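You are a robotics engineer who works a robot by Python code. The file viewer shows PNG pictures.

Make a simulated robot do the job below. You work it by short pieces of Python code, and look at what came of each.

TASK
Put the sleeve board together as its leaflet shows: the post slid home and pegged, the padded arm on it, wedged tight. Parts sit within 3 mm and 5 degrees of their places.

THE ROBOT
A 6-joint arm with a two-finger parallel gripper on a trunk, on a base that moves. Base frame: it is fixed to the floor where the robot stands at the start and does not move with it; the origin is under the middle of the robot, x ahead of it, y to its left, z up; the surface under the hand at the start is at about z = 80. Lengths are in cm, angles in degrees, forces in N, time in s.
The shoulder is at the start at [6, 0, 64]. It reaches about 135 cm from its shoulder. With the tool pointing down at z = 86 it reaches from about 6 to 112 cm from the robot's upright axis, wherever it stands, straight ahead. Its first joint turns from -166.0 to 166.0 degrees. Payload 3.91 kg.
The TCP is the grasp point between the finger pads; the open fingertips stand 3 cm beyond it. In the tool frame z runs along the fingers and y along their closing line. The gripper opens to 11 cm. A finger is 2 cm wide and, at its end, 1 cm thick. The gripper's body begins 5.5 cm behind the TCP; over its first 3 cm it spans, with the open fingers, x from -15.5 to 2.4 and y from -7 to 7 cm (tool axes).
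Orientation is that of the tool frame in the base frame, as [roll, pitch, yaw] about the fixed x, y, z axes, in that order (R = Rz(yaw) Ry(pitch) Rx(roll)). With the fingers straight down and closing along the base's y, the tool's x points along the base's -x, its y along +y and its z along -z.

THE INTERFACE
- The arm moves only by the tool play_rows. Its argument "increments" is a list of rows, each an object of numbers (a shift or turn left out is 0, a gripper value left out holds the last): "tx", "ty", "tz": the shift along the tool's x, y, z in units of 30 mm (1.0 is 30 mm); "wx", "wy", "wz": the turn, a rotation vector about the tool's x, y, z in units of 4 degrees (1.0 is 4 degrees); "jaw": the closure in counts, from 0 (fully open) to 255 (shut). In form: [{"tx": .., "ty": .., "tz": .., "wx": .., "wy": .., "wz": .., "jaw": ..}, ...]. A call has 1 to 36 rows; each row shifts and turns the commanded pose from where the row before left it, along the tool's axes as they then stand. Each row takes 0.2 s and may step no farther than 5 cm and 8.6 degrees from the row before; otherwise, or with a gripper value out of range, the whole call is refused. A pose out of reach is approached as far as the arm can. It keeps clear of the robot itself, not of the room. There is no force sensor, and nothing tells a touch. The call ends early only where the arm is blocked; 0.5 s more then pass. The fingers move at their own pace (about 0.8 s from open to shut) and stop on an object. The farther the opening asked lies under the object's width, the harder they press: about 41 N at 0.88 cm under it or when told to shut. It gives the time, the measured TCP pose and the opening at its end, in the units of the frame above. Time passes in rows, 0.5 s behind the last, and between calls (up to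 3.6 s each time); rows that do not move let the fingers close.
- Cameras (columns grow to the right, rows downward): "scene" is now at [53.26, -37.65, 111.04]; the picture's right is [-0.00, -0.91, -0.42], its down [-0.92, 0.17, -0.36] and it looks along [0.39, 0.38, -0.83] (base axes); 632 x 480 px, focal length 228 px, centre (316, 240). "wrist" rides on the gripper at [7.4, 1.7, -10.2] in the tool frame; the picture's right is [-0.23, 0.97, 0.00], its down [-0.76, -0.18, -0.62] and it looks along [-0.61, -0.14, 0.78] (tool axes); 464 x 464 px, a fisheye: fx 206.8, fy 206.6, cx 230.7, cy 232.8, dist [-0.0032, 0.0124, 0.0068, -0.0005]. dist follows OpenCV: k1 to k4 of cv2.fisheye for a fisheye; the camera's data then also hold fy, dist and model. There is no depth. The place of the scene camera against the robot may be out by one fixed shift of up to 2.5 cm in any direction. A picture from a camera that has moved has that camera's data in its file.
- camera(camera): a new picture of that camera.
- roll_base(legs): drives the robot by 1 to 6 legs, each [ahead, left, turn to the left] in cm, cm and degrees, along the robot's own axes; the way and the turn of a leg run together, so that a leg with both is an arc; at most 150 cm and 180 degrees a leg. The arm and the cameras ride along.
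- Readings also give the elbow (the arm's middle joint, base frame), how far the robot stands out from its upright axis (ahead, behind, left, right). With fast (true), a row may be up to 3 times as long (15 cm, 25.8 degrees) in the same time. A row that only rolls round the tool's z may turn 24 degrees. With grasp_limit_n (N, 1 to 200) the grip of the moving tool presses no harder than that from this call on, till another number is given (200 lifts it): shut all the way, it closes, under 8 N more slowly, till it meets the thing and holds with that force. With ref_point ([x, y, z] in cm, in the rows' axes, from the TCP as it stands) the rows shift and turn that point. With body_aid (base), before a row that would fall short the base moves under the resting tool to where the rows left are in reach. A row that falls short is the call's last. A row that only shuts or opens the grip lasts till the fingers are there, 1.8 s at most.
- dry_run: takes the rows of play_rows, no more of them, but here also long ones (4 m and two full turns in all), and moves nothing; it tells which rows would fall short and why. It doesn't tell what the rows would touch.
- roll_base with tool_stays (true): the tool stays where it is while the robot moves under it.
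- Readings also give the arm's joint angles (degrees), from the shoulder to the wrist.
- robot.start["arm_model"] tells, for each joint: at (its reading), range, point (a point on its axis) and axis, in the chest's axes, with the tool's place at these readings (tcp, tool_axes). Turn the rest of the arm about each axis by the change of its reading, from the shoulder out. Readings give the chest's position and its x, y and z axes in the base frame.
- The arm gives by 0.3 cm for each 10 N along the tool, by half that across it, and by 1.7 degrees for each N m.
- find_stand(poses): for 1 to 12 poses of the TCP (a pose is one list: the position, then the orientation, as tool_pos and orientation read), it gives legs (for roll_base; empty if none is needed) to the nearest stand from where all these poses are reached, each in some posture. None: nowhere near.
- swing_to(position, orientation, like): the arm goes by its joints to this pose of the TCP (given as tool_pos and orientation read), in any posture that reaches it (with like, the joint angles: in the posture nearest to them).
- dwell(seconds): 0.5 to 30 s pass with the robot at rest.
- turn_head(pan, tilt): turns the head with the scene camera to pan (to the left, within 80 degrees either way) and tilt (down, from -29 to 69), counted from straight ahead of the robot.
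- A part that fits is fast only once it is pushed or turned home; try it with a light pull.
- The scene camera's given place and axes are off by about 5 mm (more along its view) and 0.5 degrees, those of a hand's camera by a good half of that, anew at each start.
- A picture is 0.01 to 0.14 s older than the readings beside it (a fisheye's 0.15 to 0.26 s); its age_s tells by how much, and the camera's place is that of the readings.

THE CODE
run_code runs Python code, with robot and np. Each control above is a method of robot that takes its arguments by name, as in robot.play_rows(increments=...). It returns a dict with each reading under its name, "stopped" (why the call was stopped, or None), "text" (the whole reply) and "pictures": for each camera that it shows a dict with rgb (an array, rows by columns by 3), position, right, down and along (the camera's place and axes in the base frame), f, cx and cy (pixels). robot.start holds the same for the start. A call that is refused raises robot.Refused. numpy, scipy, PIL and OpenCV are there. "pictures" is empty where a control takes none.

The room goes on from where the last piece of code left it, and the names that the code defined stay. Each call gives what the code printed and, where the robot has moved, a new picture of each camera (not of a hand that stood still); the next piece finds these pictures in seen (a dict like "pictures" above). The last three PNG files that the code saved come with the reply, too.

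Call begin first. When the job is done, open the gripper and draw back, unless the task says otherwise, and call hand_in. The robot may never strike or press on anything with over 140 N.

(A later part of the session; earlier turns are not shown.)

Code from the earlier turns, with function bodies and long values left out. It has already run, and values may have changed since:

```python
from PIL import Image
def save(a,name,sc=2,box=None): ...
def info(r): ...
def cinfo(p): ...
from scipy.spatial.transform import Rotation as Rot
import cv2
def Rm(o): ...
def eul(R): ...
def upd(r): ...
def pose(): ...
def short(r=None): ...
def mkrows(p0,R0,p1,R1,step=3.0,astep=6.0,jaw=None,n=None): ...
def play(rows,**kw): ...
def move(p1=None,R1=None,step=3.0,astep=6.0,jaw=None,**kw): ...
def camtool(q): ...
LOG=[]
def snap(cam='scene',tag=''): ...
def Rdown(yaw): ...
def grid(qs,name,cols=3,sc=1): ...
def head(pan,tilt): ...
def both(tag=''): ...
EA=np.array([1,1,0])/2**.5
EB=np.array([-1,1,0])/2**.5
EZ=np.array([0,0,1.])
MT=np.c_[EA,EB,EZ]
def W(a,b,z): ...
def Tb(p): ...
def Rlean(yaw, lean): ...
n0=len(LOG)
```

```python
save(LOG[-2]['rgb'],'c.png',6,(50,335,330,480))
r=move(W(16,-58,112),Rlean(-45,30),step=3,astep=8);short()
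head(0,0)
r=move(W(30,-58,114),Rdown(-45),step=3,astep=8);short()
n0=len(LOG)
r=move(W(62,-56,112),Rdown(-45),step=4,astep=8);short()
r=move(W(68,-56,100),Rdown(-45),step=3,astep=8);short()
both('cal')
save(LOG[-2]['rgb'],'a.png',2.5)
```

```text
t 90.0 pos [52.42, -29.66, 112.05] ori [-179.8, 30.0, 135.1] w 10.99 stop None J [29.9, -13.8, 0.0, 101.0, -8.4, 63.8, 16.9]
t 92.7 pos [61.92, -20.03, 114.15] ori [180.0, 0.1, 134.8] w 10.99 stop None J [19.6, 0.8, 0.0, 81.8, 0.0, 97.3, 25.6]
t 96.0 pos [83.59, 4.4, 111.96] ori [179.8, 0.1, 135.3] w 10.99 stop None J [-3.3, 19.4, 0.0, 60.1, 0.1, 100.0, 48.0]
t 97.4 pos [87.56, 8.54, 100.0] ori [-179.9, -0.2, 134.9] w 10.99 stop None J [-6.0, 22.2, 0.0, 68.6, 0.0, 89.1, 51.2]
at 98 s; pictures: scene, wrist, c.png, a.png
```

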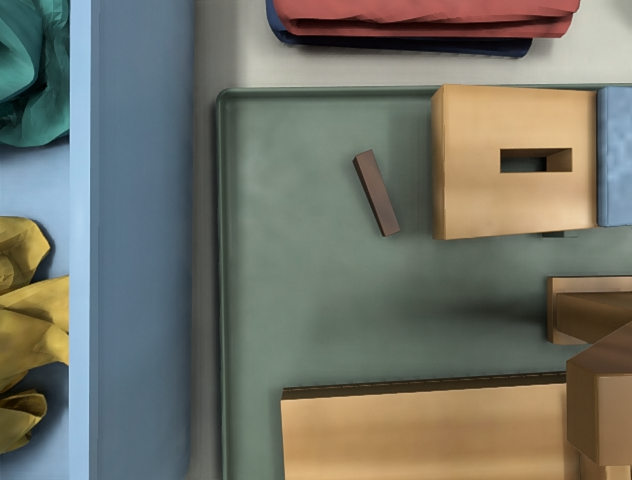

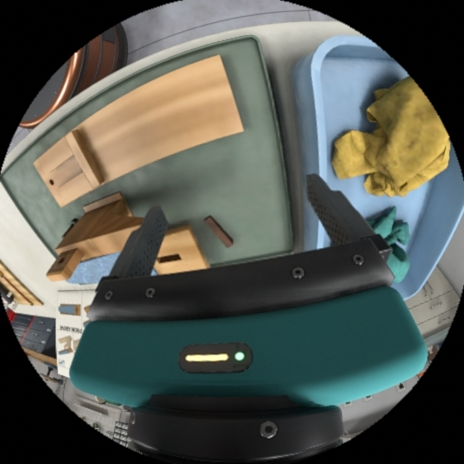

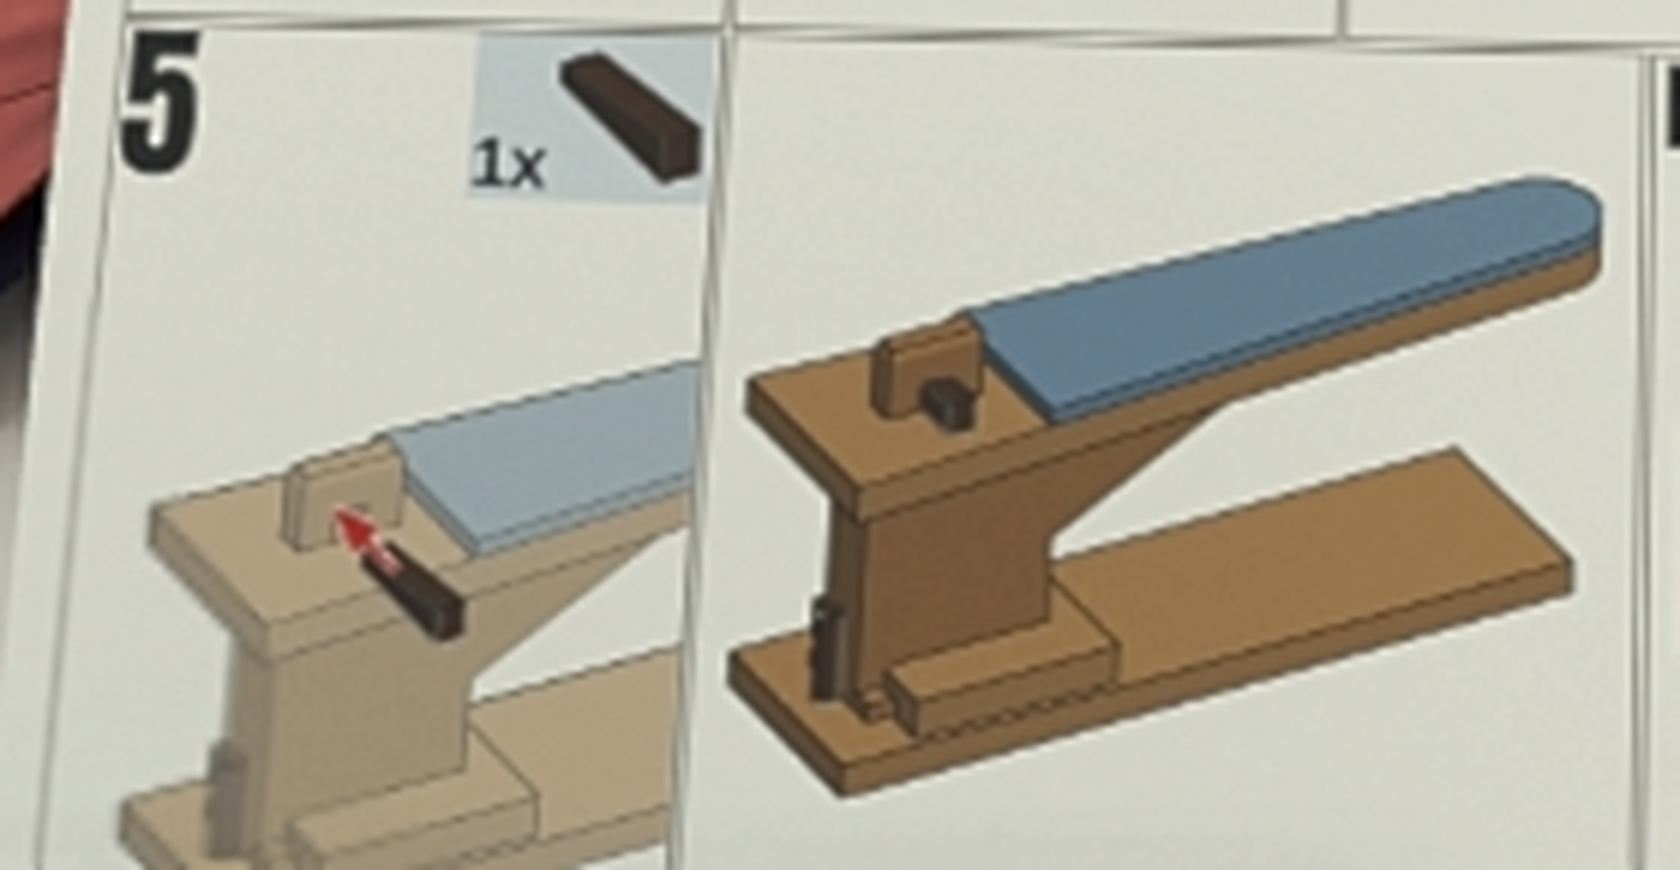

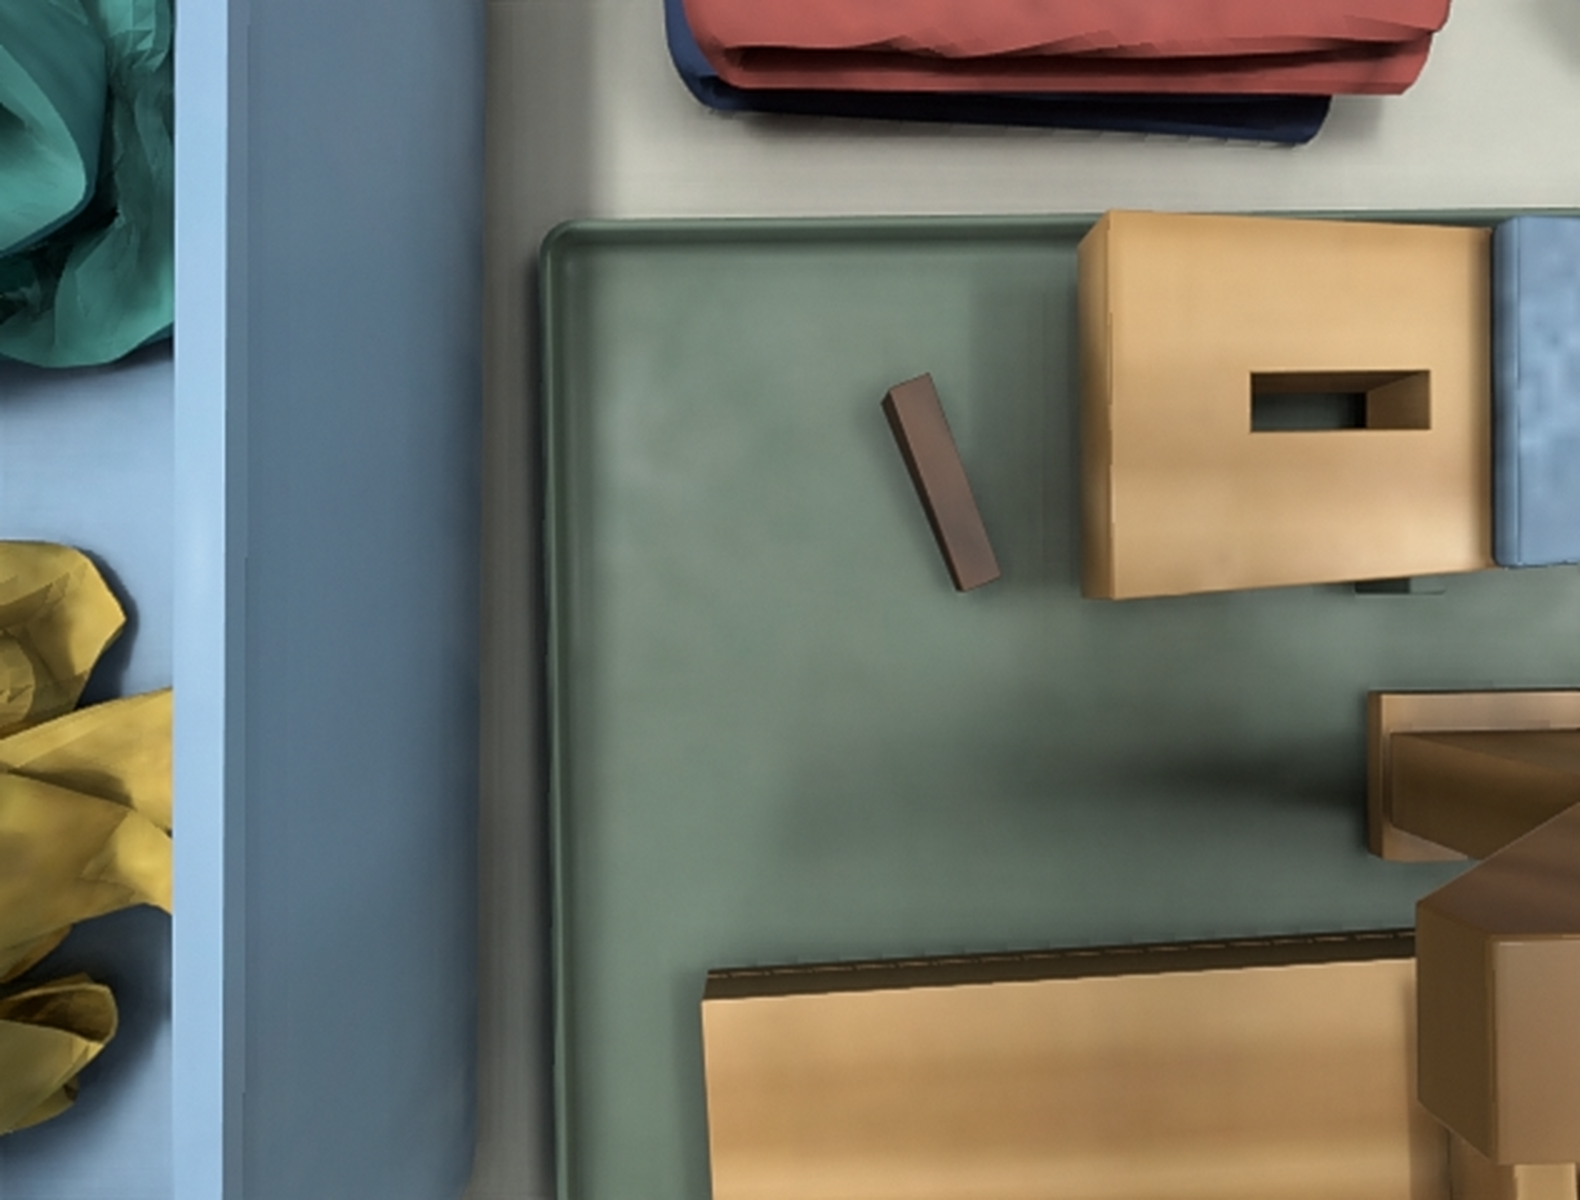

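```python
import time
from scipy.optimize import least_squares
from scipy.sparse import lil_matrix
def camR(q): 
    M=np.c_[q['right'],q['down'],q['along']]
    u,s_,vt=np.linalg.svd(M); return u@vt
def pix2cam(q,uv):
    uv=np.atleast_2d(np.array(uv,float))
    if q.get('model')=='fisheye':
        x=(uv[:,0]-q['cx'])/q['f'];y=(uv[:,1]-q['cy'])/q['fy'];td=np.hypot(x,y)+1e-12;th=td.copy();k=q['dist']
        for _ in range(10):
            th=td/(1+k[0]*th**2+k[1]*th**4+k[2]*th**6+k[3]*th**8)
        return np.c_[np.sin(th)*x/td,np.sin(th)*y/td,np.cos(th)]
    d=np.c_[(uv[:,0]-q['cx'])/q['f'],(uv[:,1]-q['cy'])/q['f'],np.ones(len(uv))]
    return d/np.linalg.norm(d,axis=1)[:,None]
def cam2pix(q,X):
    X=np.atleast_2d(X)
    if q.get('model')=='fisheye':
        r=np.hypot(X[:,0],X[:,1])+1e-12;th=np.arctan2(r,X[:,2]);k=q['dist']
        td=th*(1+k[0]*th**2+k[1]*th**4+k[2]*th**6+k[3]*th**8)
        return np.c_[q['cx']+q['f']*td*X[:,0]/r,q['cy']+q['fy']*td*X[:,1]/r]
    return np.c_[q['cx']+q['f']*X[:,0]/X[:,2],q['cy']+q['f']*X[:,1]/X[:,2]]
sift=cv2.SIFT_create(nfeatures=2500,contrastThreshold=0.02,enable_precise_upscale=True)
def feats(q):
    if 'kp' in q: return
    g=cv2.cvtColor(np.asarray(q['rgb']).astype(np.uint8),cv2.COLOR_RGB2GRAY)
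    m=np.full(g.shape,255,np.uint8)
    if q['cam']=='wrist':
        yy,xx=np.mgrid[:464,:464]
        m[np.hypot(xx-231,yy-233)>228]=0
        cv2.fillPoly(m,[np.array([(60,464),(60,350),(90,275),(150,198),(172,200),(165,262),(325,240),(300,170),(325,168),(390,230),(435,350),(435,464)])],0)
    kp,des=sift.detectAndCompute(g,m)
    q['kp']=np.array([k.pt for k in kp]);q['ks']=np.array([k.size for k in kp]);des=des/(des.sum(1,keepdims=True)+1e-9);q['des']=np.sqrt(des)
t0=time.time()
V=[q for q in LOG]
for q in V: feats(q)
print(len(V),[len(q['kp']) for q in V],time.time()-t0)
bf=cv2.BFMatcher()
pairs=[]
for i in range(len(V)):
    for j in range(i+1,len(V)):
        a,b=V[i],V[j]
        ms=bf.knnMatch(a['des'],b['des'],k=2)
        g=[(m.queryIdx,m.trainIdx) for m,n in ms if m.distance<0.75*n.distance]
        if len(g)<6: continue
        g=np.array(g)
        da=pix2cam(a,a['kp'][g[:,0]])@camR(a).T; db=pix2cam(b,b['kp'][g[:,1]])@camR(b).T
        t=b['position']-a['position']
        # closest approach
        dd=(da*db).sum(1); ta=da@t; tb=db@t
        s1=(ta-dd*tb)/(1-dd**2+1e-9); s2=(dd*ta-tb)/(1-dd**2+1e-9)
        s1c=np.clip(s1,8,600); s2c=np.clip(s2,8,600)
        gap=np.linalg.norm(da*s1c[:,None]-(t+db*s2c[:,None]),axis=1)
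        ok=(gap<4+0.03*s1c)|(dd>0.9995)
        if ok.sum()>=6: pairs.append((i,j,g[ok]))
print(len(pairs),sum(len(p[2]) for p in pairs),time.time()-t0)
```

```text
43 [917, 874, 1125, 1120, 890, 875, 856, 940, 982, 1494, 1147, 1102, 886, 704, 561, 751, 602, 698, 580, 673, 579, 784, 534, 674, 542, 878, 555, 1216, 770, 857, 630, 886, 484, 957, 235, 956, 153, 926, 197, 1474, 677, 259, 419] 6.1006646156311035
644 39167 17.75309991836548
at 98 s; pictures: none, as the robot has not moved
```

```python
import scipy.sparse as sp
from scipy.sparse.linalg import spsolve
par={}
def fnd(x):
    while par.setdefault(x,x)!=x:
        par[x]=par[par[x]];x=par[x]
    return x
for i,j,g in pairs:
    for a,b in g:
        ka=(i,tuple(np.round(V[i]['kp'][a],2)));kb=(j,tuple(np.round(V[j]['kp'][b],2)))
        par[fnd(ka)]=fnd(kb)
tr={}
for k in list(par): tr.setdefault(fnd(k),[]).append(k)
tracks=[]
for t in tr.values():
    vs=[k[0] for k in t]
    t=[k for k in t if vs.count(k[0])==1]
    if len(t)>=3: tracks.append(t)
print(len(tracks))
def tri_rays(Ps,Ds):
    A=np.zeros((3,3));b=np.zeros(3)
    for p,d in zip(Ps,Ds):
        M=np.eye(3)-np.outer(d,d);A+=M;b+=M@p
    return np.linalg.solve(A+1e-9*np.eye(3),b)
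CR=[camR(q) for q in V]
obs=[];PX=[]
for t in tracks:
    Ps=np.array([V[i]['position'] for i,_ in t]);Ds=np.array([CR[i]@pix2cam(V[i],uv)[0] for i,uv in t])
    if (Ds@Ds.T).min()>np.cos(np.radians(4)): continue
    X=tri_rays(Ps,Ds)
    dep=((X-Ps)*Ds).sum(1)
    if dep.min()<12 or dep.max()>700: continue
    err=np.degrees(np.arccos(np.clip(dep/np.linalg.norm(X-Ps,axis=1),-1,1)))
    if err.max()>6: continue
    if np.hypot(X[0],X[1])<45 : continue  # the robot itself
    for i,uv in t: obs.append((i,len(PX),uv[0],uv[1]))
    PX.append(X)
obs=np.array(obs);PX=np.array(PX);print(len(obs),len(PX))
# pose groups
grp=[];keys=[]
for q in V:
    for k,(p,R) in enumerate(keys):
        if np.linalg.norm(p-q['tp'])<0.1 and np.linalg.norm(R-q['tR'])<0.01: grp.append(k);break
    else: keys.append((q['tp'],q['tR']));grp.append(len(keys)-1)
NG=len(keys)
# globals: 0:3 scene base shift,3:6 scene tool shift,6:9 scene cam shift,9:12 scene rot,12 f,13 k1, 14:17 wrist shift,17:20 wrist rot,20 wrist f, 21:23 scene c, 23:25 wrist c
NGL=25
def campose(q,G,dp=np.zeros(6),dh=np.zeros(3)):
    R=camR(q);p=np.array(q['position'],float)
    if q['cam']=='scene':
        p=p+G[0:3]+q['tR']@G[3:6]+R@G[6:9];R=R@Rot.from_rotvec(np.radians(G[9:12]+dh)).as_matrix()
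    else:
        p=p+R@G[14:17];R=R@Rot.from_rotvec(np.radians(G[17:20]+dh*0.3)).as_matrix()
    dR=Rot.from_rotvec(np.radians(dp[3:])).as_matrix()
    return q['tp']+dp[:3]+dR@(p-q['tp']),dR@R
def projG(q,G,p,R,X):
    uv=cam2pix(q,(X-p)@R);c=np.array([q['cx'],q['cy']]);d=uv-c
    if q['cam']=='scene':
        return c+G[21:23]+d*(1+G[12]+G[13]*(d**2).sum(1,keepdims=True)/q['f']**2)
    return c+G[23:25]+d*(1+G[20])
def BA(obs,PX,x,sig,iters=12,c0=3.0):
    PX=PX.copy();x=x.copy();nx=len(x)
    byv=[np.where(obs[:,0]==i)[0] for i in range(len(V))]
    for it in range(iters):
        c=max(0.5,c0*0.7**it)
        rows=[];cols=[];vals=[];res=np.zeros((len(obs),2))
        for i,q in enumerate(V):
            idx=byv[i]
            if not len(idx):continue
            pid=obs[idx,1].astype(int);X=PX[pid]
            ids=np.r_[np.arange(NGL),NGL+6*grp[i]+np.arange(6),NGL+6*NG+3*i+np.arange(3)]
            def f(z,X=X):
                p,R=campose(q,z[:NGL],z[NGL:NGL+6],z[NGL+6:]);return projG(q,z[:NGL],p,R,X)
            z=x[ids];u0=f(z);res[idx]=u0-obs[idx,2:]
            w=1/np.sqrt(1+(res[idx]**2).sum(1)/c**2)/0.4
            def add(J,col):
                for a in range(2):
                    rows.append(2*idx+a);cols.append(col*np.ones(len(idx),int));vals.append(J[:,a]*w)
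            for k in range(len(ids)):
                z2=z.copy();z2[k]+=1e-5;J=(f(z2)-u0)/1e-5
                if np.abs(J).max()>0: add(J,ids[k])
            for k in range(3):
                X2=X.copy();X2[:,k]+=1e-4;add((f(z,X2)-u0)/1e-4,nx+3*pid+k)
        w=1/np.sqrt(1+(res**2).sum(1)/c**2)/0.4
        J=sp.csr_matrix((np.concatenate(vals),(np.concatenate(rows),np.concatenate(cols))),shape=(2*len(obs),nx+3*len(PX)))
        H=(J.T@J).tocsr();g=J.T@(res*w[:,None]).ravel()
        A=H[:nx,:nx].toarray()+np.diag(1/sig**2);B=H[:nx,nx:];D=H[nx:,nx:].tobsr((3,3))
        Dd=np.zeros((len(PX),3,3));Dd[D.indices]=D.data
        Di=sp.bsr_matrix((np.linalg.inv(Dd+1e-5*np.eye(3)),np.arange(len(PX)),np.arange(len(PX)+1)))
        BD=B@Di;S=A-(BD@B.T).toarray();ga=g[:nx]+x/sig**2
        dx=-np.linalg.solve(S,ga-BD@g[nx:]);dX=-(Di@(g[nx:]+B.T@dx))
        x+=dx;PX+=np.clip(dX.reshape(-1,3),-30,30)
    e=np.linalg.norm(res,axis=1);print('median',np.median(e),'inl',(e<1).mean())
    return x,PX,e,np.sqrt(np.diag(np.linalg.inv(S)))
sigG=np.r_[[1.5]*3,[1.5]*3,[.6]*3,[.6]*3,.01,.01,[.4]*3,[.4]*3,.01,[1]*4]
sig=np.r_[sigG,np.tile([.08]*3+[.15]*3,NG),[.08]*3*len(V)]
t0=time.time()
x,PX2,e,sd=BA(obs,PX,np.zeros(len(sig)),sig,iters=12,c0=8)
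np.set_printoptions(precision=3,suppress=True,linewidth=160)
print(time.time()-t0)
for n,s_ in [('base',slice(0,3)),('tool',slice(3,6)),('cam',slice(6,9)),('rot',slice(9,12)),('f,k',slice(12,14)),('wsh',slice(14,17)),('wrot',slice(17,20)),('wf',slice(20,21)),('c',slice(21,25))]: print(n,x[s_],sd[s_])
print(x[NGL:NGL+6*NG].reshape(-1,6))
```

```text
1581
7060 1081
median 0.26147749940518245 inl 0.796742209631728
4.762958288192749
base [-0.338 -0.469 -0.973] [0.014 0.013 0.042]
tool [ 0.017  0.003 -0.044] [0.03  0.031 0.078]
cam [0.056 0.109 0.016] [0.025 0.021 0.026]
rot [-0.272  0.226 -0.242] [0.032 0.038 0.03 ]
f,k [ 0. -0.] [0. 0.]
wsh [-0.046  0.236 -0.212] [0.031 0.063 0.062]
wrot [ 0.03  -0.028 -0.004] [0.067 0.075 0.033]
wf [-0.] [0.]
c [-0.281 -0.472  0.028  0.087] [0.064 0.068 0.272 0.217]
[[ 0.027 -0.03   0.029  0.049  0.073 -0.019]
 [-0.032 -0.004  0.004  0.022 -0.003 -0.011]
 [-0.013  0.028  0.026  0.05   0.127 -0.026]
 [-0.013  0.011 -0.002  0.001 -0.034  0.015]
 [-0.013 -0.006 -0.004 -0.034  0.07  -0.03 ]
 [ 0.011  0.016 -0.01  -0.023 -0.068 -0.076]
 [-0.021 -0.004  0.004  0.01   0.042 -0.003]
 [-0.005 -0.007 -0.009  0.017  0.002 -0.038]
 [ 0.004  0.01  -0.002 -0.011 -0.03   0.076]
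 [-0.018 -0.003 -0.065 -0.011 -0.162  0.021]
 [-0.004 -0.    -0.008 -0.023 -0.008 -0.023]
 [ 0.01  -0.011 -0.077 -0.016  0.089  0.038]
 [ 0.02   0.04   0.003  0.029 -0.012  0.008]
 [-0.004  0.014 -0.044  0.024  0.018  0.06 ]
 [ 0.012 -0.038  0.031 -0.015 -0.06   0.037]
 [ 0.028  0.01   0.074 -0.037  0.02  -0.087]
 [ 0.011 -0.026  0.05   0.033  0.161 -0.056]]
at 98 s; pictures: none, as the robot has not moved
```

```python
sigG=np.r_[[1.5]*3,[.03]*3,[.6]*3,[.6]*3,1e-4,1e-4,[.4]*3,[.4]*3,1e-4,[.15]*2,[.3]*2]
sig=np.r_[sigG,np.tile([.04]*3+[.08]*3,NG),[.06]*3*len(V)]
keep=e<1.5
o2=obs[keep];cnt=np.bincount(o2[:,1].astype(int),minlength=len(PX));o2=o2[cnt[o2[:,1].astype(int)]>=3]
ids,inv=np.unique(o2[:,1].astype(int),return_inverse=True);o2[:,1]=inv
x,PX3,e2,sd=BA(o2,PX2[ids],x,sig,iters=8,c0=1)
for n,s_ in [('base',slice(0,3)),('tool',slice(3,6)),('cam',slice(6,9)),('rot',slice(9,12)),('f,k',slice(12,14)),('wsh',slice(14,17)),('wrot',slice(17,20)),('wf',slice(20,21)),('c',slice(21,25))]: print(n,x[s_],sd[s_])
G=x[:NGL].copy()
for i,q in enumerate(V):
    q['cp'],q['cR']=campose(q,G,x[NGL+6*grp[i]:NGL+6*grp[i]+6],x[NGL+6*NG+3*i:NGL+6*NG+3*i+3])
def cpose(q):
    if 'cp' not in q: q['cp'],q['cR']=campose(q,G)
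    return q['cp'],q['cR']
def proj(q,X):
    p,R=cpose(q);return projG(q,G,p,R,np.atleast_2d(X))
def ray(q,uv):
    p,R=cpose(q);off=G[21:23] if q['cam']=='scene' else G[23:25]
    return p,R@pix2cam(q,np.array(uv)-off)[0]
def onz(q,uv,z):
    p,d=ray(q,uv);return p+d*(z-p[2])/d[2]
def tri(lst):
    rs=[ray(LOG[i],uv) for i,uv in lst];X=tri_rays([r[0] for r in rs],[r[1] for r in rs])
    return X,[round(float(np.linalg.norm(proj(LOG[i],X)[0]-uv)),2) for i,uv in lst]
for i,q in enumerate(LOG):
    if q['cam']=='scene': print(i,Tb(cpose(q)[0]),Tb(cpose(q)[1][:,2]))
from PIL import ImageDraw
def crop(q,box,sc=5,lines=(),pts=(),ticks=True,gamma=1.0):
    a=np.asarray(q['rgb']).astype(np.uint8)
    if gamma!=1: a=(255*(a/255.)**gamma).astype(np.uint8)
    box=[int(b) for b in box]
    im=Image.fromarray(a).crop(box);im=im.resize((int(im.width*sc),int(im.height*sc)),Image.BICUBIC)
    d=ImageDraw.Draw(im)
    tf=lambda uv:((uv[0]-box[0]+.5)*sc-.5,(uv[1]-box[1]+.5)*sc-.5)
    for L in lines:
        L=np.array(L,float);P=np.concatenate([np.linspace(L[k],L[k+1],12) for k in range(len(L)-1)])
        p,R=cpose(q)
        if ((P-p)@R[:,2]).min()<0.5: continue
        d.line([tf(u) for u in proj(q,P)],fill=(255,0,255),width=1)
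    for X in pts:
        u=tf(proj(q,X)[0]);d.ellipse([u[0]-2,u[1]-2,u[0]+2,u[1]+2],outline=(0,255,255))
    if ticks:
        st=10 if sc>=4 else 20
        for u in range((box[0]//st+1)*st,box[2],st):
            xx=tf((u,0))[0];d.line([xx,0,xx,6],fill=(255,255,0));d.text((xx-8,7),str(u),fill=(255,255,0))
        for v in range((box[1]//st+1)*st,box[3],st):
            yy=tf((0,v))[1];d.line([0,yy,6,yy],fill=(255,255,0));d.text((8,yy-5),str(v),fill=(255,255,0))
    return np.array(im)
```

```text
median 0.20398247373431982 inl 0.9314166955316938
base [-0.347 -0.46  -0.973] [0.012 0.012 0.036]
tool [ 0.006 -0.011 -0.014] [0.017 0.019 0.025]
cam [0.055 0.135 0.03 ] [0.02  0.017 0.017]
rot [-0.272  0.229 -0.238] [0.022 0.024 0.022]
f,k [ 0. -0.] [0. 0.]
wsh [-0.053  0.2   -0.2  ] [0.021 0.037 0.031]
wrot [ 0.024 -0.021  0.015] [0.052 0.056 0.023]
wf [-0.] [0.]
c [-0.203 -0.373  0.033  0.07 ] [0.058 0.06  0.204 0.166]
0 [  4.093 -63.911 117.322] [-0.007  0.005 -1.   ]
1 [ 44.04  -56.068 120.166] [-0.007  0.004 -1.   ]
2 [ 47.858 -59.901 122.744] [ 0.332 -0.337 -0.881]
3 [ 46.17  -58.198 121.181] [ 0.177 -0.181 -0.967]
4 [ 44.055 -56.082 120.165] [-0.006  0.002 -1.   ]
5 [ 42.575 -54.602 119.939] [-0.128  0.124 -0.984]
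6 [ 41.069 -53.096 120.083] [-0.248  0.244 -0.937]
7 [ 39.645 -51.672 120.576] [-0.358  0.354 -0.864]
8 [ 46.845 -50.303 121.544] [ 0.218  0.474 -0.853]
9 [ 38.271 -58.863 121.586] [-0.477 -0.222 -0.85 ]
10 [ 51.36  -48.79  126.095] [ 0.608  0.615 -0.502]
11 [ 54.38  -53.408 130.388] [ 0.948  0.277 -0.156]
12 [ 44.062 -56.103 120.175] [-0.005  0.001 -1.   ]
13 [ 47.049 -51.136 116.14 ] [-0.005 -0.006 -1.   ]
15 [ 48.251 -53.265 116.348] [ 0.005 -0.005 -1.   ]
17 [ 46.188 -52.671 118.2  ] [ 0.003 -0.006 -1.   ]
19 [ 47.59  -56.267 116.152] [-0.005  0.004 -1.   ]
21 [ 48.331 -53.057 118.263] [ 0.002  0.009 -1.   ]
23 [ 49.322 -52.23  118.224] [-0.002  0.004 -1.   ]
25 [ 49.294 -43.21  112.185] [-0.005 -0.57  -0.822]
27 [ 27.298 -54.006 114.213] [ 0.4   -0.406 -0.822]
29 [ 25.688 -52.116 108.193] [ 0.571 -0.005 -0.821]
31 [ 27.461 -48.258 103.473] [ 0.763 -0.005 -0.647]
33 [ 29.86  -37.054 101.139] [ 0.868 -0.005 -0.496]
35 [ 29.685 -37.372  93.134] [ 0.868 -0.005 -0.496]
37 [ 20.517 -47.701  94.314] [ 0.866 -0.012 -0.5  ]
39 [ 13.344 -74.592 111.325] [-0.008 -0.903 -0.429]
41 [ 67.302 -66.775 100.11 ] [-0.004  0.009 -1.   ]
at 98 s; pictures: none, as the robot has not moved
```

```python
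save(crop(LOG[19],(150,70,560,340),4),'a.png',1)
save(crop(LOG[31],(260,140,580,450),4.5),'b.png',1)
save(crop(LOG[25],(110,160,530,420),4),'c.png',1)
```

```text
at 98 s; pictures: a.png, b.png, c.png
```

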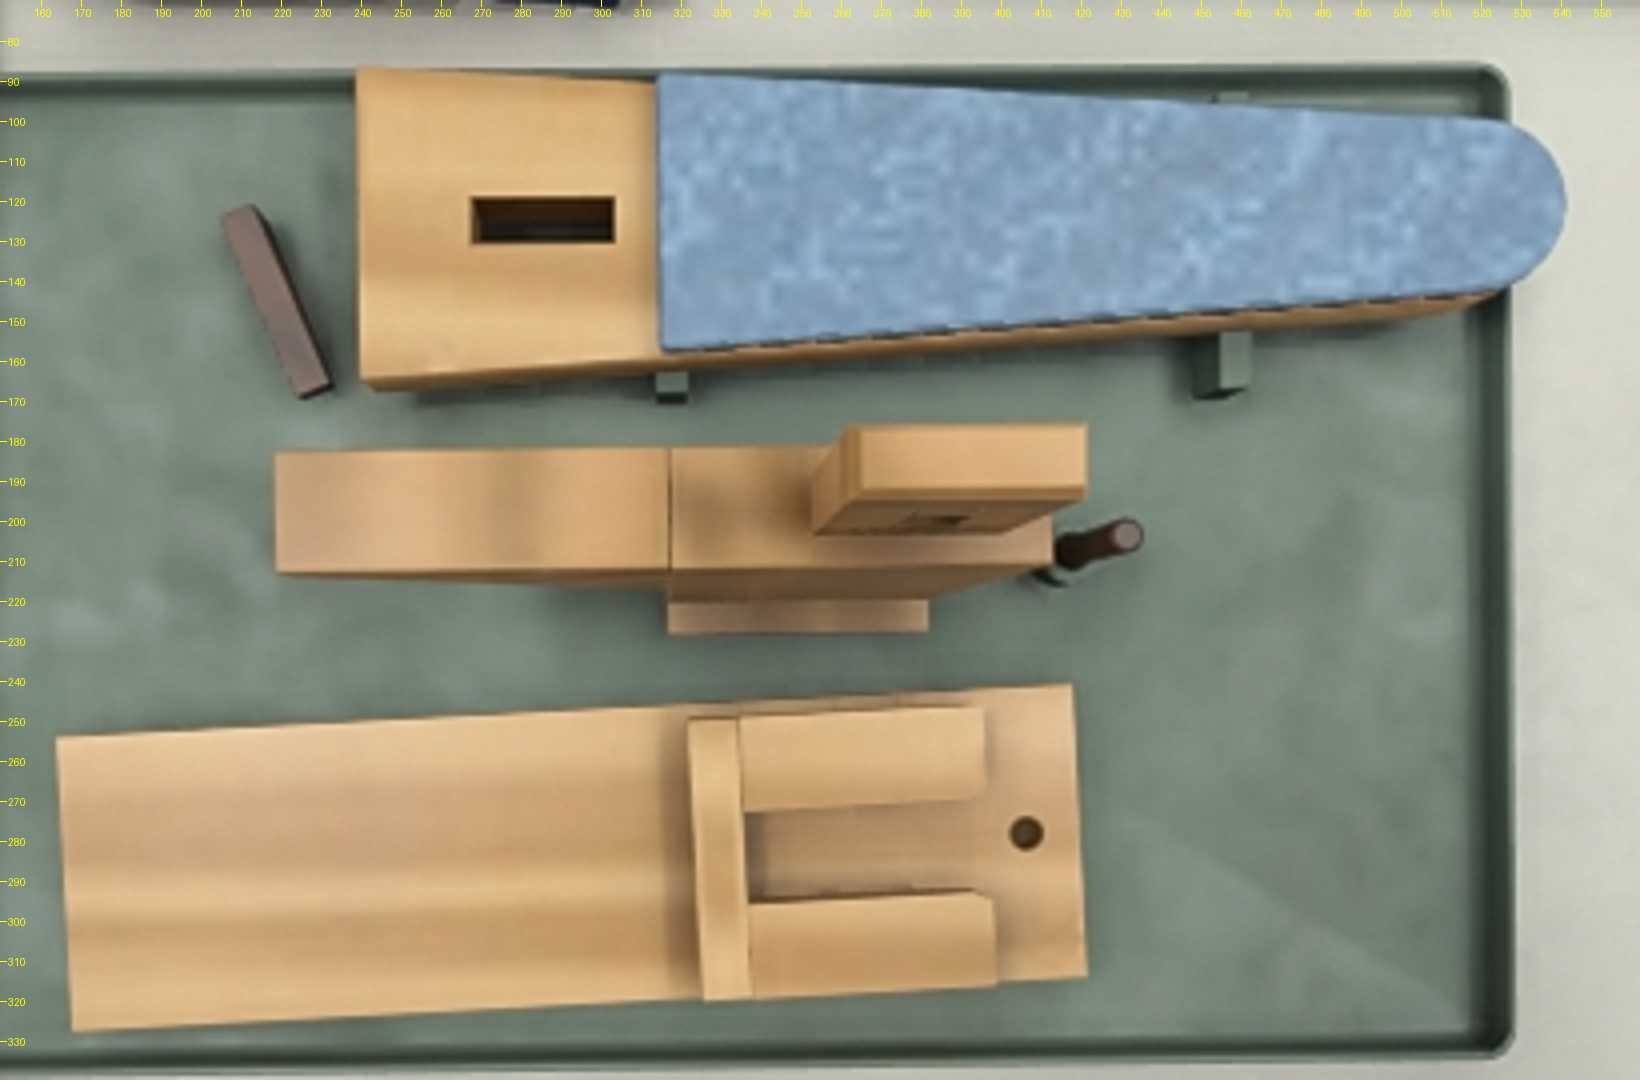

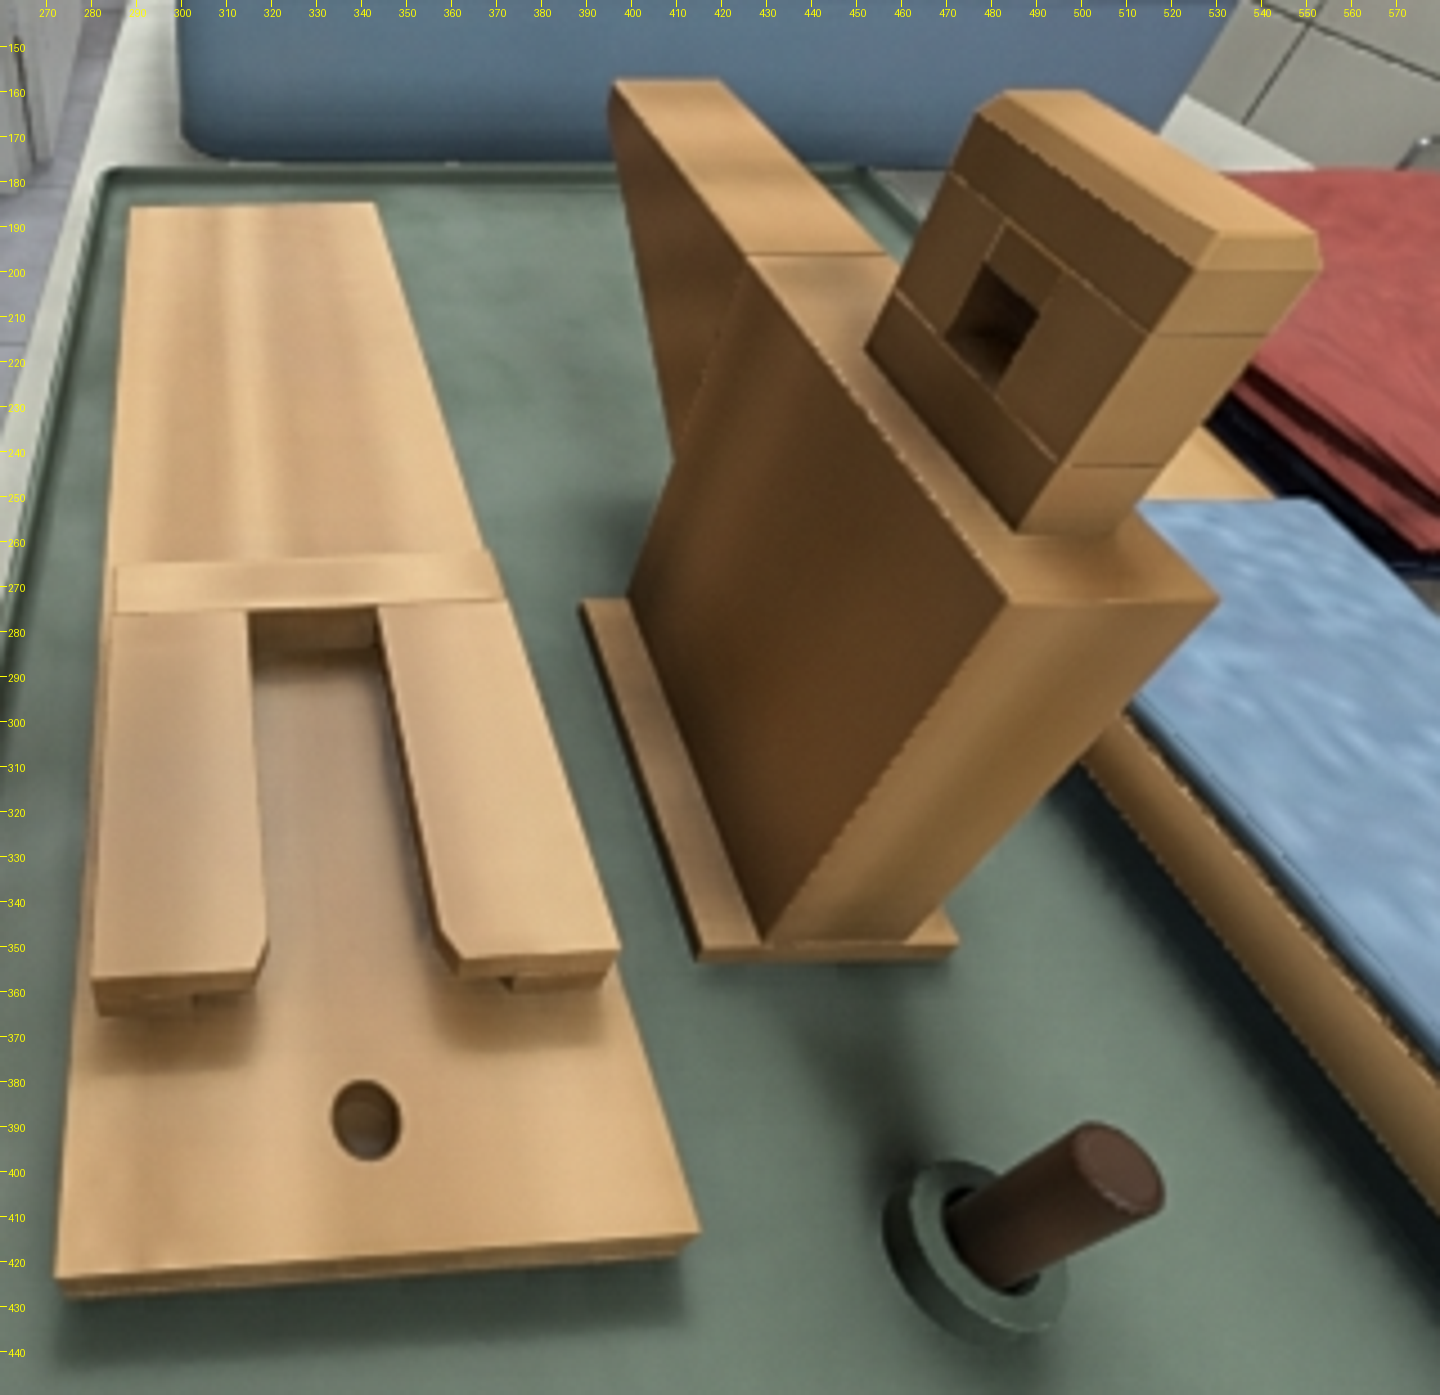

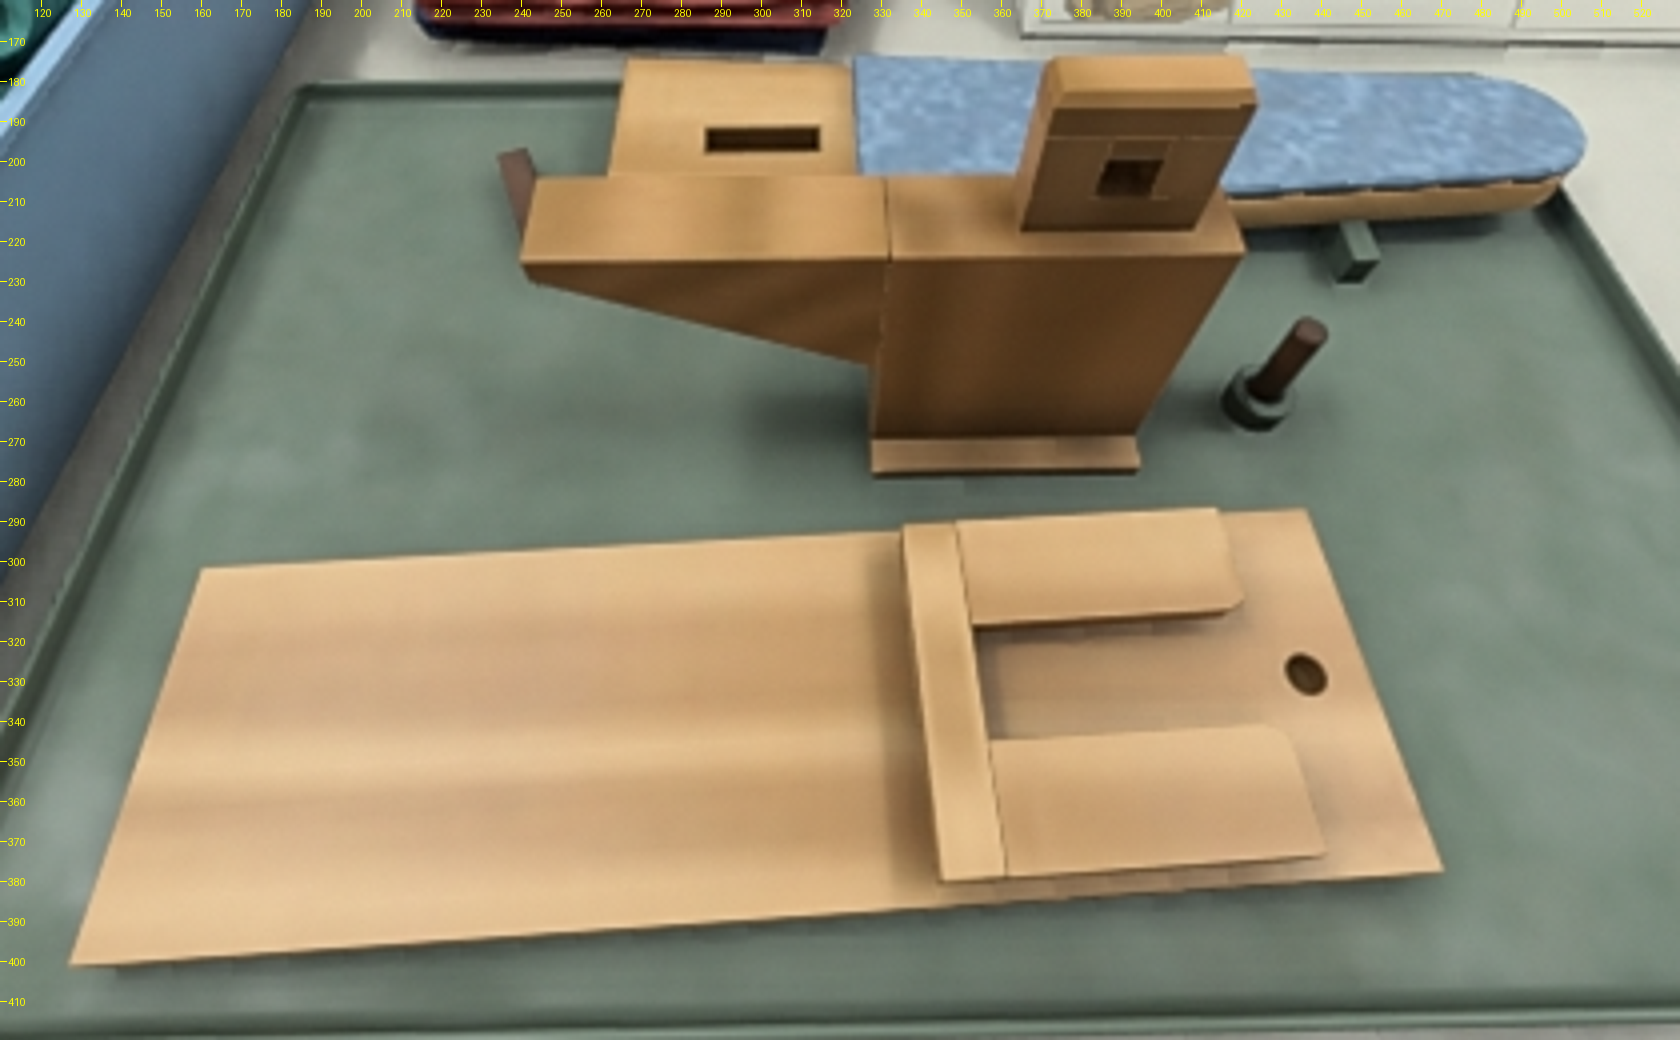

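```python
def cp_(i,box,sc): return lambda x,y:(i,np.array([(x+.5)/sc-.5+box[0],(y+.5)/sc-.5+box[1]]))
A=cp_(19,(150,70),4);B=cp_(31,(260,140),4.5);C=cp_(25,(110,160),4);E=cp_(41,(0,0),2.5)
def D(x,y):
    xr,yr=(x+.5)/3-.5+60,(y+.5)/3-.5+200
    return (37,np.array([631-yr,xr]))
pts={
'base near-rear top':[A(1088,975),B(54,1277),C(1444,870),D(422,568)],
'base far-rear top':[A(1072,684),B(701,1232),C(1306,508),D(882,546)],
'base near-front':[A(72,1032),B(130,208),C(68,965),D(464,150)],
'base far-front':[A(56,737),B(375,202),C(201,569),D(618,149),E(702,1000)],
'hole':[A(1026,833),B(366,1120),C(1306,674),D(640,497)],
'rail near rear out':[A(997,986),B(91,980),C(1326,854),D(447,402)],
'rail far rear out':[A(983,707),B(621,947),C(1217,508),D(809,389)],
'slot end near':[A(749,904),B(247,611),C(989,741),D(548,270)],
'slot end far':[A(744,811),B(378,605),C(972,625),D(635,268)],
'rail near rear in':[B(255,970),D(560,398)],
'rail far rear in':[B(461,958),D(700,392),C(1243,602)],
'post top rear near':[A(1053,563),B(1008,601),C(1246,253),D(1032,54)],
'post top rear far':[B(1221,600),D(1166,51)],
'post tip near':[A(275,573),B(614,79),C(520,262)],
'post tip far':[A(274,452),B(721,79),C(537,178),E(1490,938)],
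'post mid near':[A(670,568),B(747,256),C(890,259)],
'foot rear near':[A(929,631),B(700,946),C(1141,467),D(868,437)],
'foot rear far':[B(959,941),D(1042,435)],
'foot front near':[A(668,634),B(578,601),C(872,471),D(766,302)],
'tenon base front near':[A(812,535),B(864,349),C(1021,231)],
'tenon base rear near':[A(1000,533),B(1015,531),C(1195,230),D(1035,41)],
'tenon top rear near':[A(1087,486),B(1217,232),C(1254,89)],
'tenon top rear far':[A(1087,424),B(1314,231),C(1244,56)],
'tenon top front far':[A(862,426),B(1083,90),C(1055,57)],
'tenon hole top front':[B(987,260),C(1105,160)],
'tenon hole top rear':[B(1041,313),C(1164,160)],
'tenon hole bot front':[B(944,337),C(1096,197)],
'tenon hole bot rear':[B(996,390),C(1153,197)],
'peg top':[A(1127,536),B(1118,1167),C(1310,331),D(1166,414)],
'arm end far':[A(356,67),C(627,58),E(1110,211)],
'arm end near':[A(360,377),E(1113,598)],
'mort 1':[A(471,197),C(706,128),E(1251,372)],
'mort 2':[A(615,197),C(820,127),E(1430,370)],
'mort 3':[A(471,243),C(705,153),E(1251,432)],
'mort 4':[A(615,243),C(820,152),E(1431,431)],
'arm tip':[A(1567,203),C(1587,140)],
'wedge far L':[A(219,217),C(497,154),E(890,392)],
'wedge far R':[A(251,204),C(527,148),E(929,373)],
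'wedge near L':[A(298,396),E(963,591)],
'wedge near R':[A(331,382),E(1001,576)],
}
PT={}
for k,v in pts.items():
    X,er=tri(v);PT[k]=X;print(k.ljust(24),np.round(Tb(X),2),er)
```

```text
base near-rear top       [ 31.53 -45.16  82.12] [0.26, 0.12, 0.5, 0.56]
base far-rear top        [ 32.17 -56.05  82.1 ] [0.11, 0.06, 0.05, 0.21]
base near-front          [ 69.4  -42.93  82.12] [0.19, 0.42, 0.29, 0.25]
base far-front           [ 70.05 -53.89  82.09] [0.02, 0.23, 0.66, 0.09, 0.4]
hole                     [ 33.85 -50.48  82.11] [0.06, 0.46, 0.27, 0.43]
rail near rear out       [ 35.58 -45.4   83.88] [0.43, 0.95, 0.51, 0.7]
rail far rear out        [ 36.14 -55.29  83.94] [0.3, 0.53, 0.21, 0.39]
slot end near            [ 44.4  -48.25  83.86] [0.22, 0.25, 0.64, 0.67]
slot end far             [ 44.59 -51.55  83.87] [0.2, 0.06, 0.7, 0.89]
rail near rear in        [ 35.65 -48.45  84.  ] [0.03, 0.03]
rail far rear in         [ 36.02 -52.27  83.86] [1.09, 0.94, 0.75]
post top rear near       [ 37.36 -59.26  92.34] [0.49, 0.5, 0.25, 0.84]
post top rear far        [ 37.28 -62.21  92.43] [0.1, 0.07]
post tip near            [ 57.61 -58.94  92.32] [0.36, 0.38, 0.21]
post tip far             [ 57.66 -62.08  92.35] [0.29, 0.59, 0.29, 0.94]
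post mid near            [ 47.34 -59.13  92.26] [0.15, 0.38, 0.18]
foot rear near           [ 37.33 -58.04  81.33] [0.22, 0.7, 0.33, 0.88]
foot rear far            [ 37.4  -63.55  81.39] [0.17, 0.19]
foot front near          [ 47.3  -57.91  81.07] [0.12, 0.72, 0.36, 0.48]
tenon base front near    [ 43.62 -59.99  92.4 ] [0.27, 0.15, 0.25]
tenon base rear near     [ 38.69 -60.05  92.45] [0.6, 0.43, 0.31, 0.8]
tenon top rear near      [ 38.86 -60.22  97.42] [0.49, 0.28, 0.32]
tenon top rear far       [ 38.85 -61.44  97.44] [0.73, 0.96, 0.43]
tenon top front far      [ 43.49 -61.41  97.42] [0.38, 0.26, 0.35]
tenon hole top front     [ 41.94 -60.04  95.25] [0.53, 0.31]
tenon hole top rear      [ 40.42 -60.03  95.24] [0.28, 0.15]
tenon hole bot front     [ 41.85 -59.96  93.86] [0.2, 0.12]
tenon hole bot rear      [ 40.31 -59.96  93.9 ] [0.03, 0.02]
peg top                  [ 32.13 -61.02  85.93] [0.25, 0.51, 0.5, 0.78]
arm end far              [ 58.32 -77.49  84.16] [0.07, 0.03, 0.06]
arm end near             [ 58.15 -66.7   84.11] [0.03, 0.07]
mort 1                   [ 54.3  -73.03  84.06] [0.17, 0.32, 0.75]
mort 2                   [ 49.27 -73.08  84.09] [0.15, 0.33, 0.95]
mort 3                   [ 54.27 -71.39  84.1 ] [0.29, 0.15, 0.45]
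mort 4                   [ 49.27 -71.4   84.18] [0.32, 0.21, 0.32]
arm tip                  [ 14.   -73.98  82.5 ] [0.68, 0.56]
wedge far L              [ 64.07 -73.2   82.15] [0.26, 0.13, 0.68]
wedge far R              [ 62.86 -73.77  82.06] [0.3, 0.22, 0.39]
wedge near L             [ 61.48 -66.91  81.19] [0.01, 0.03]
wedge near R             [ 60.21 -67.43  81.22] [0.14, 0.26]
at 98 s; pictures: none, as the robot has not moved
```

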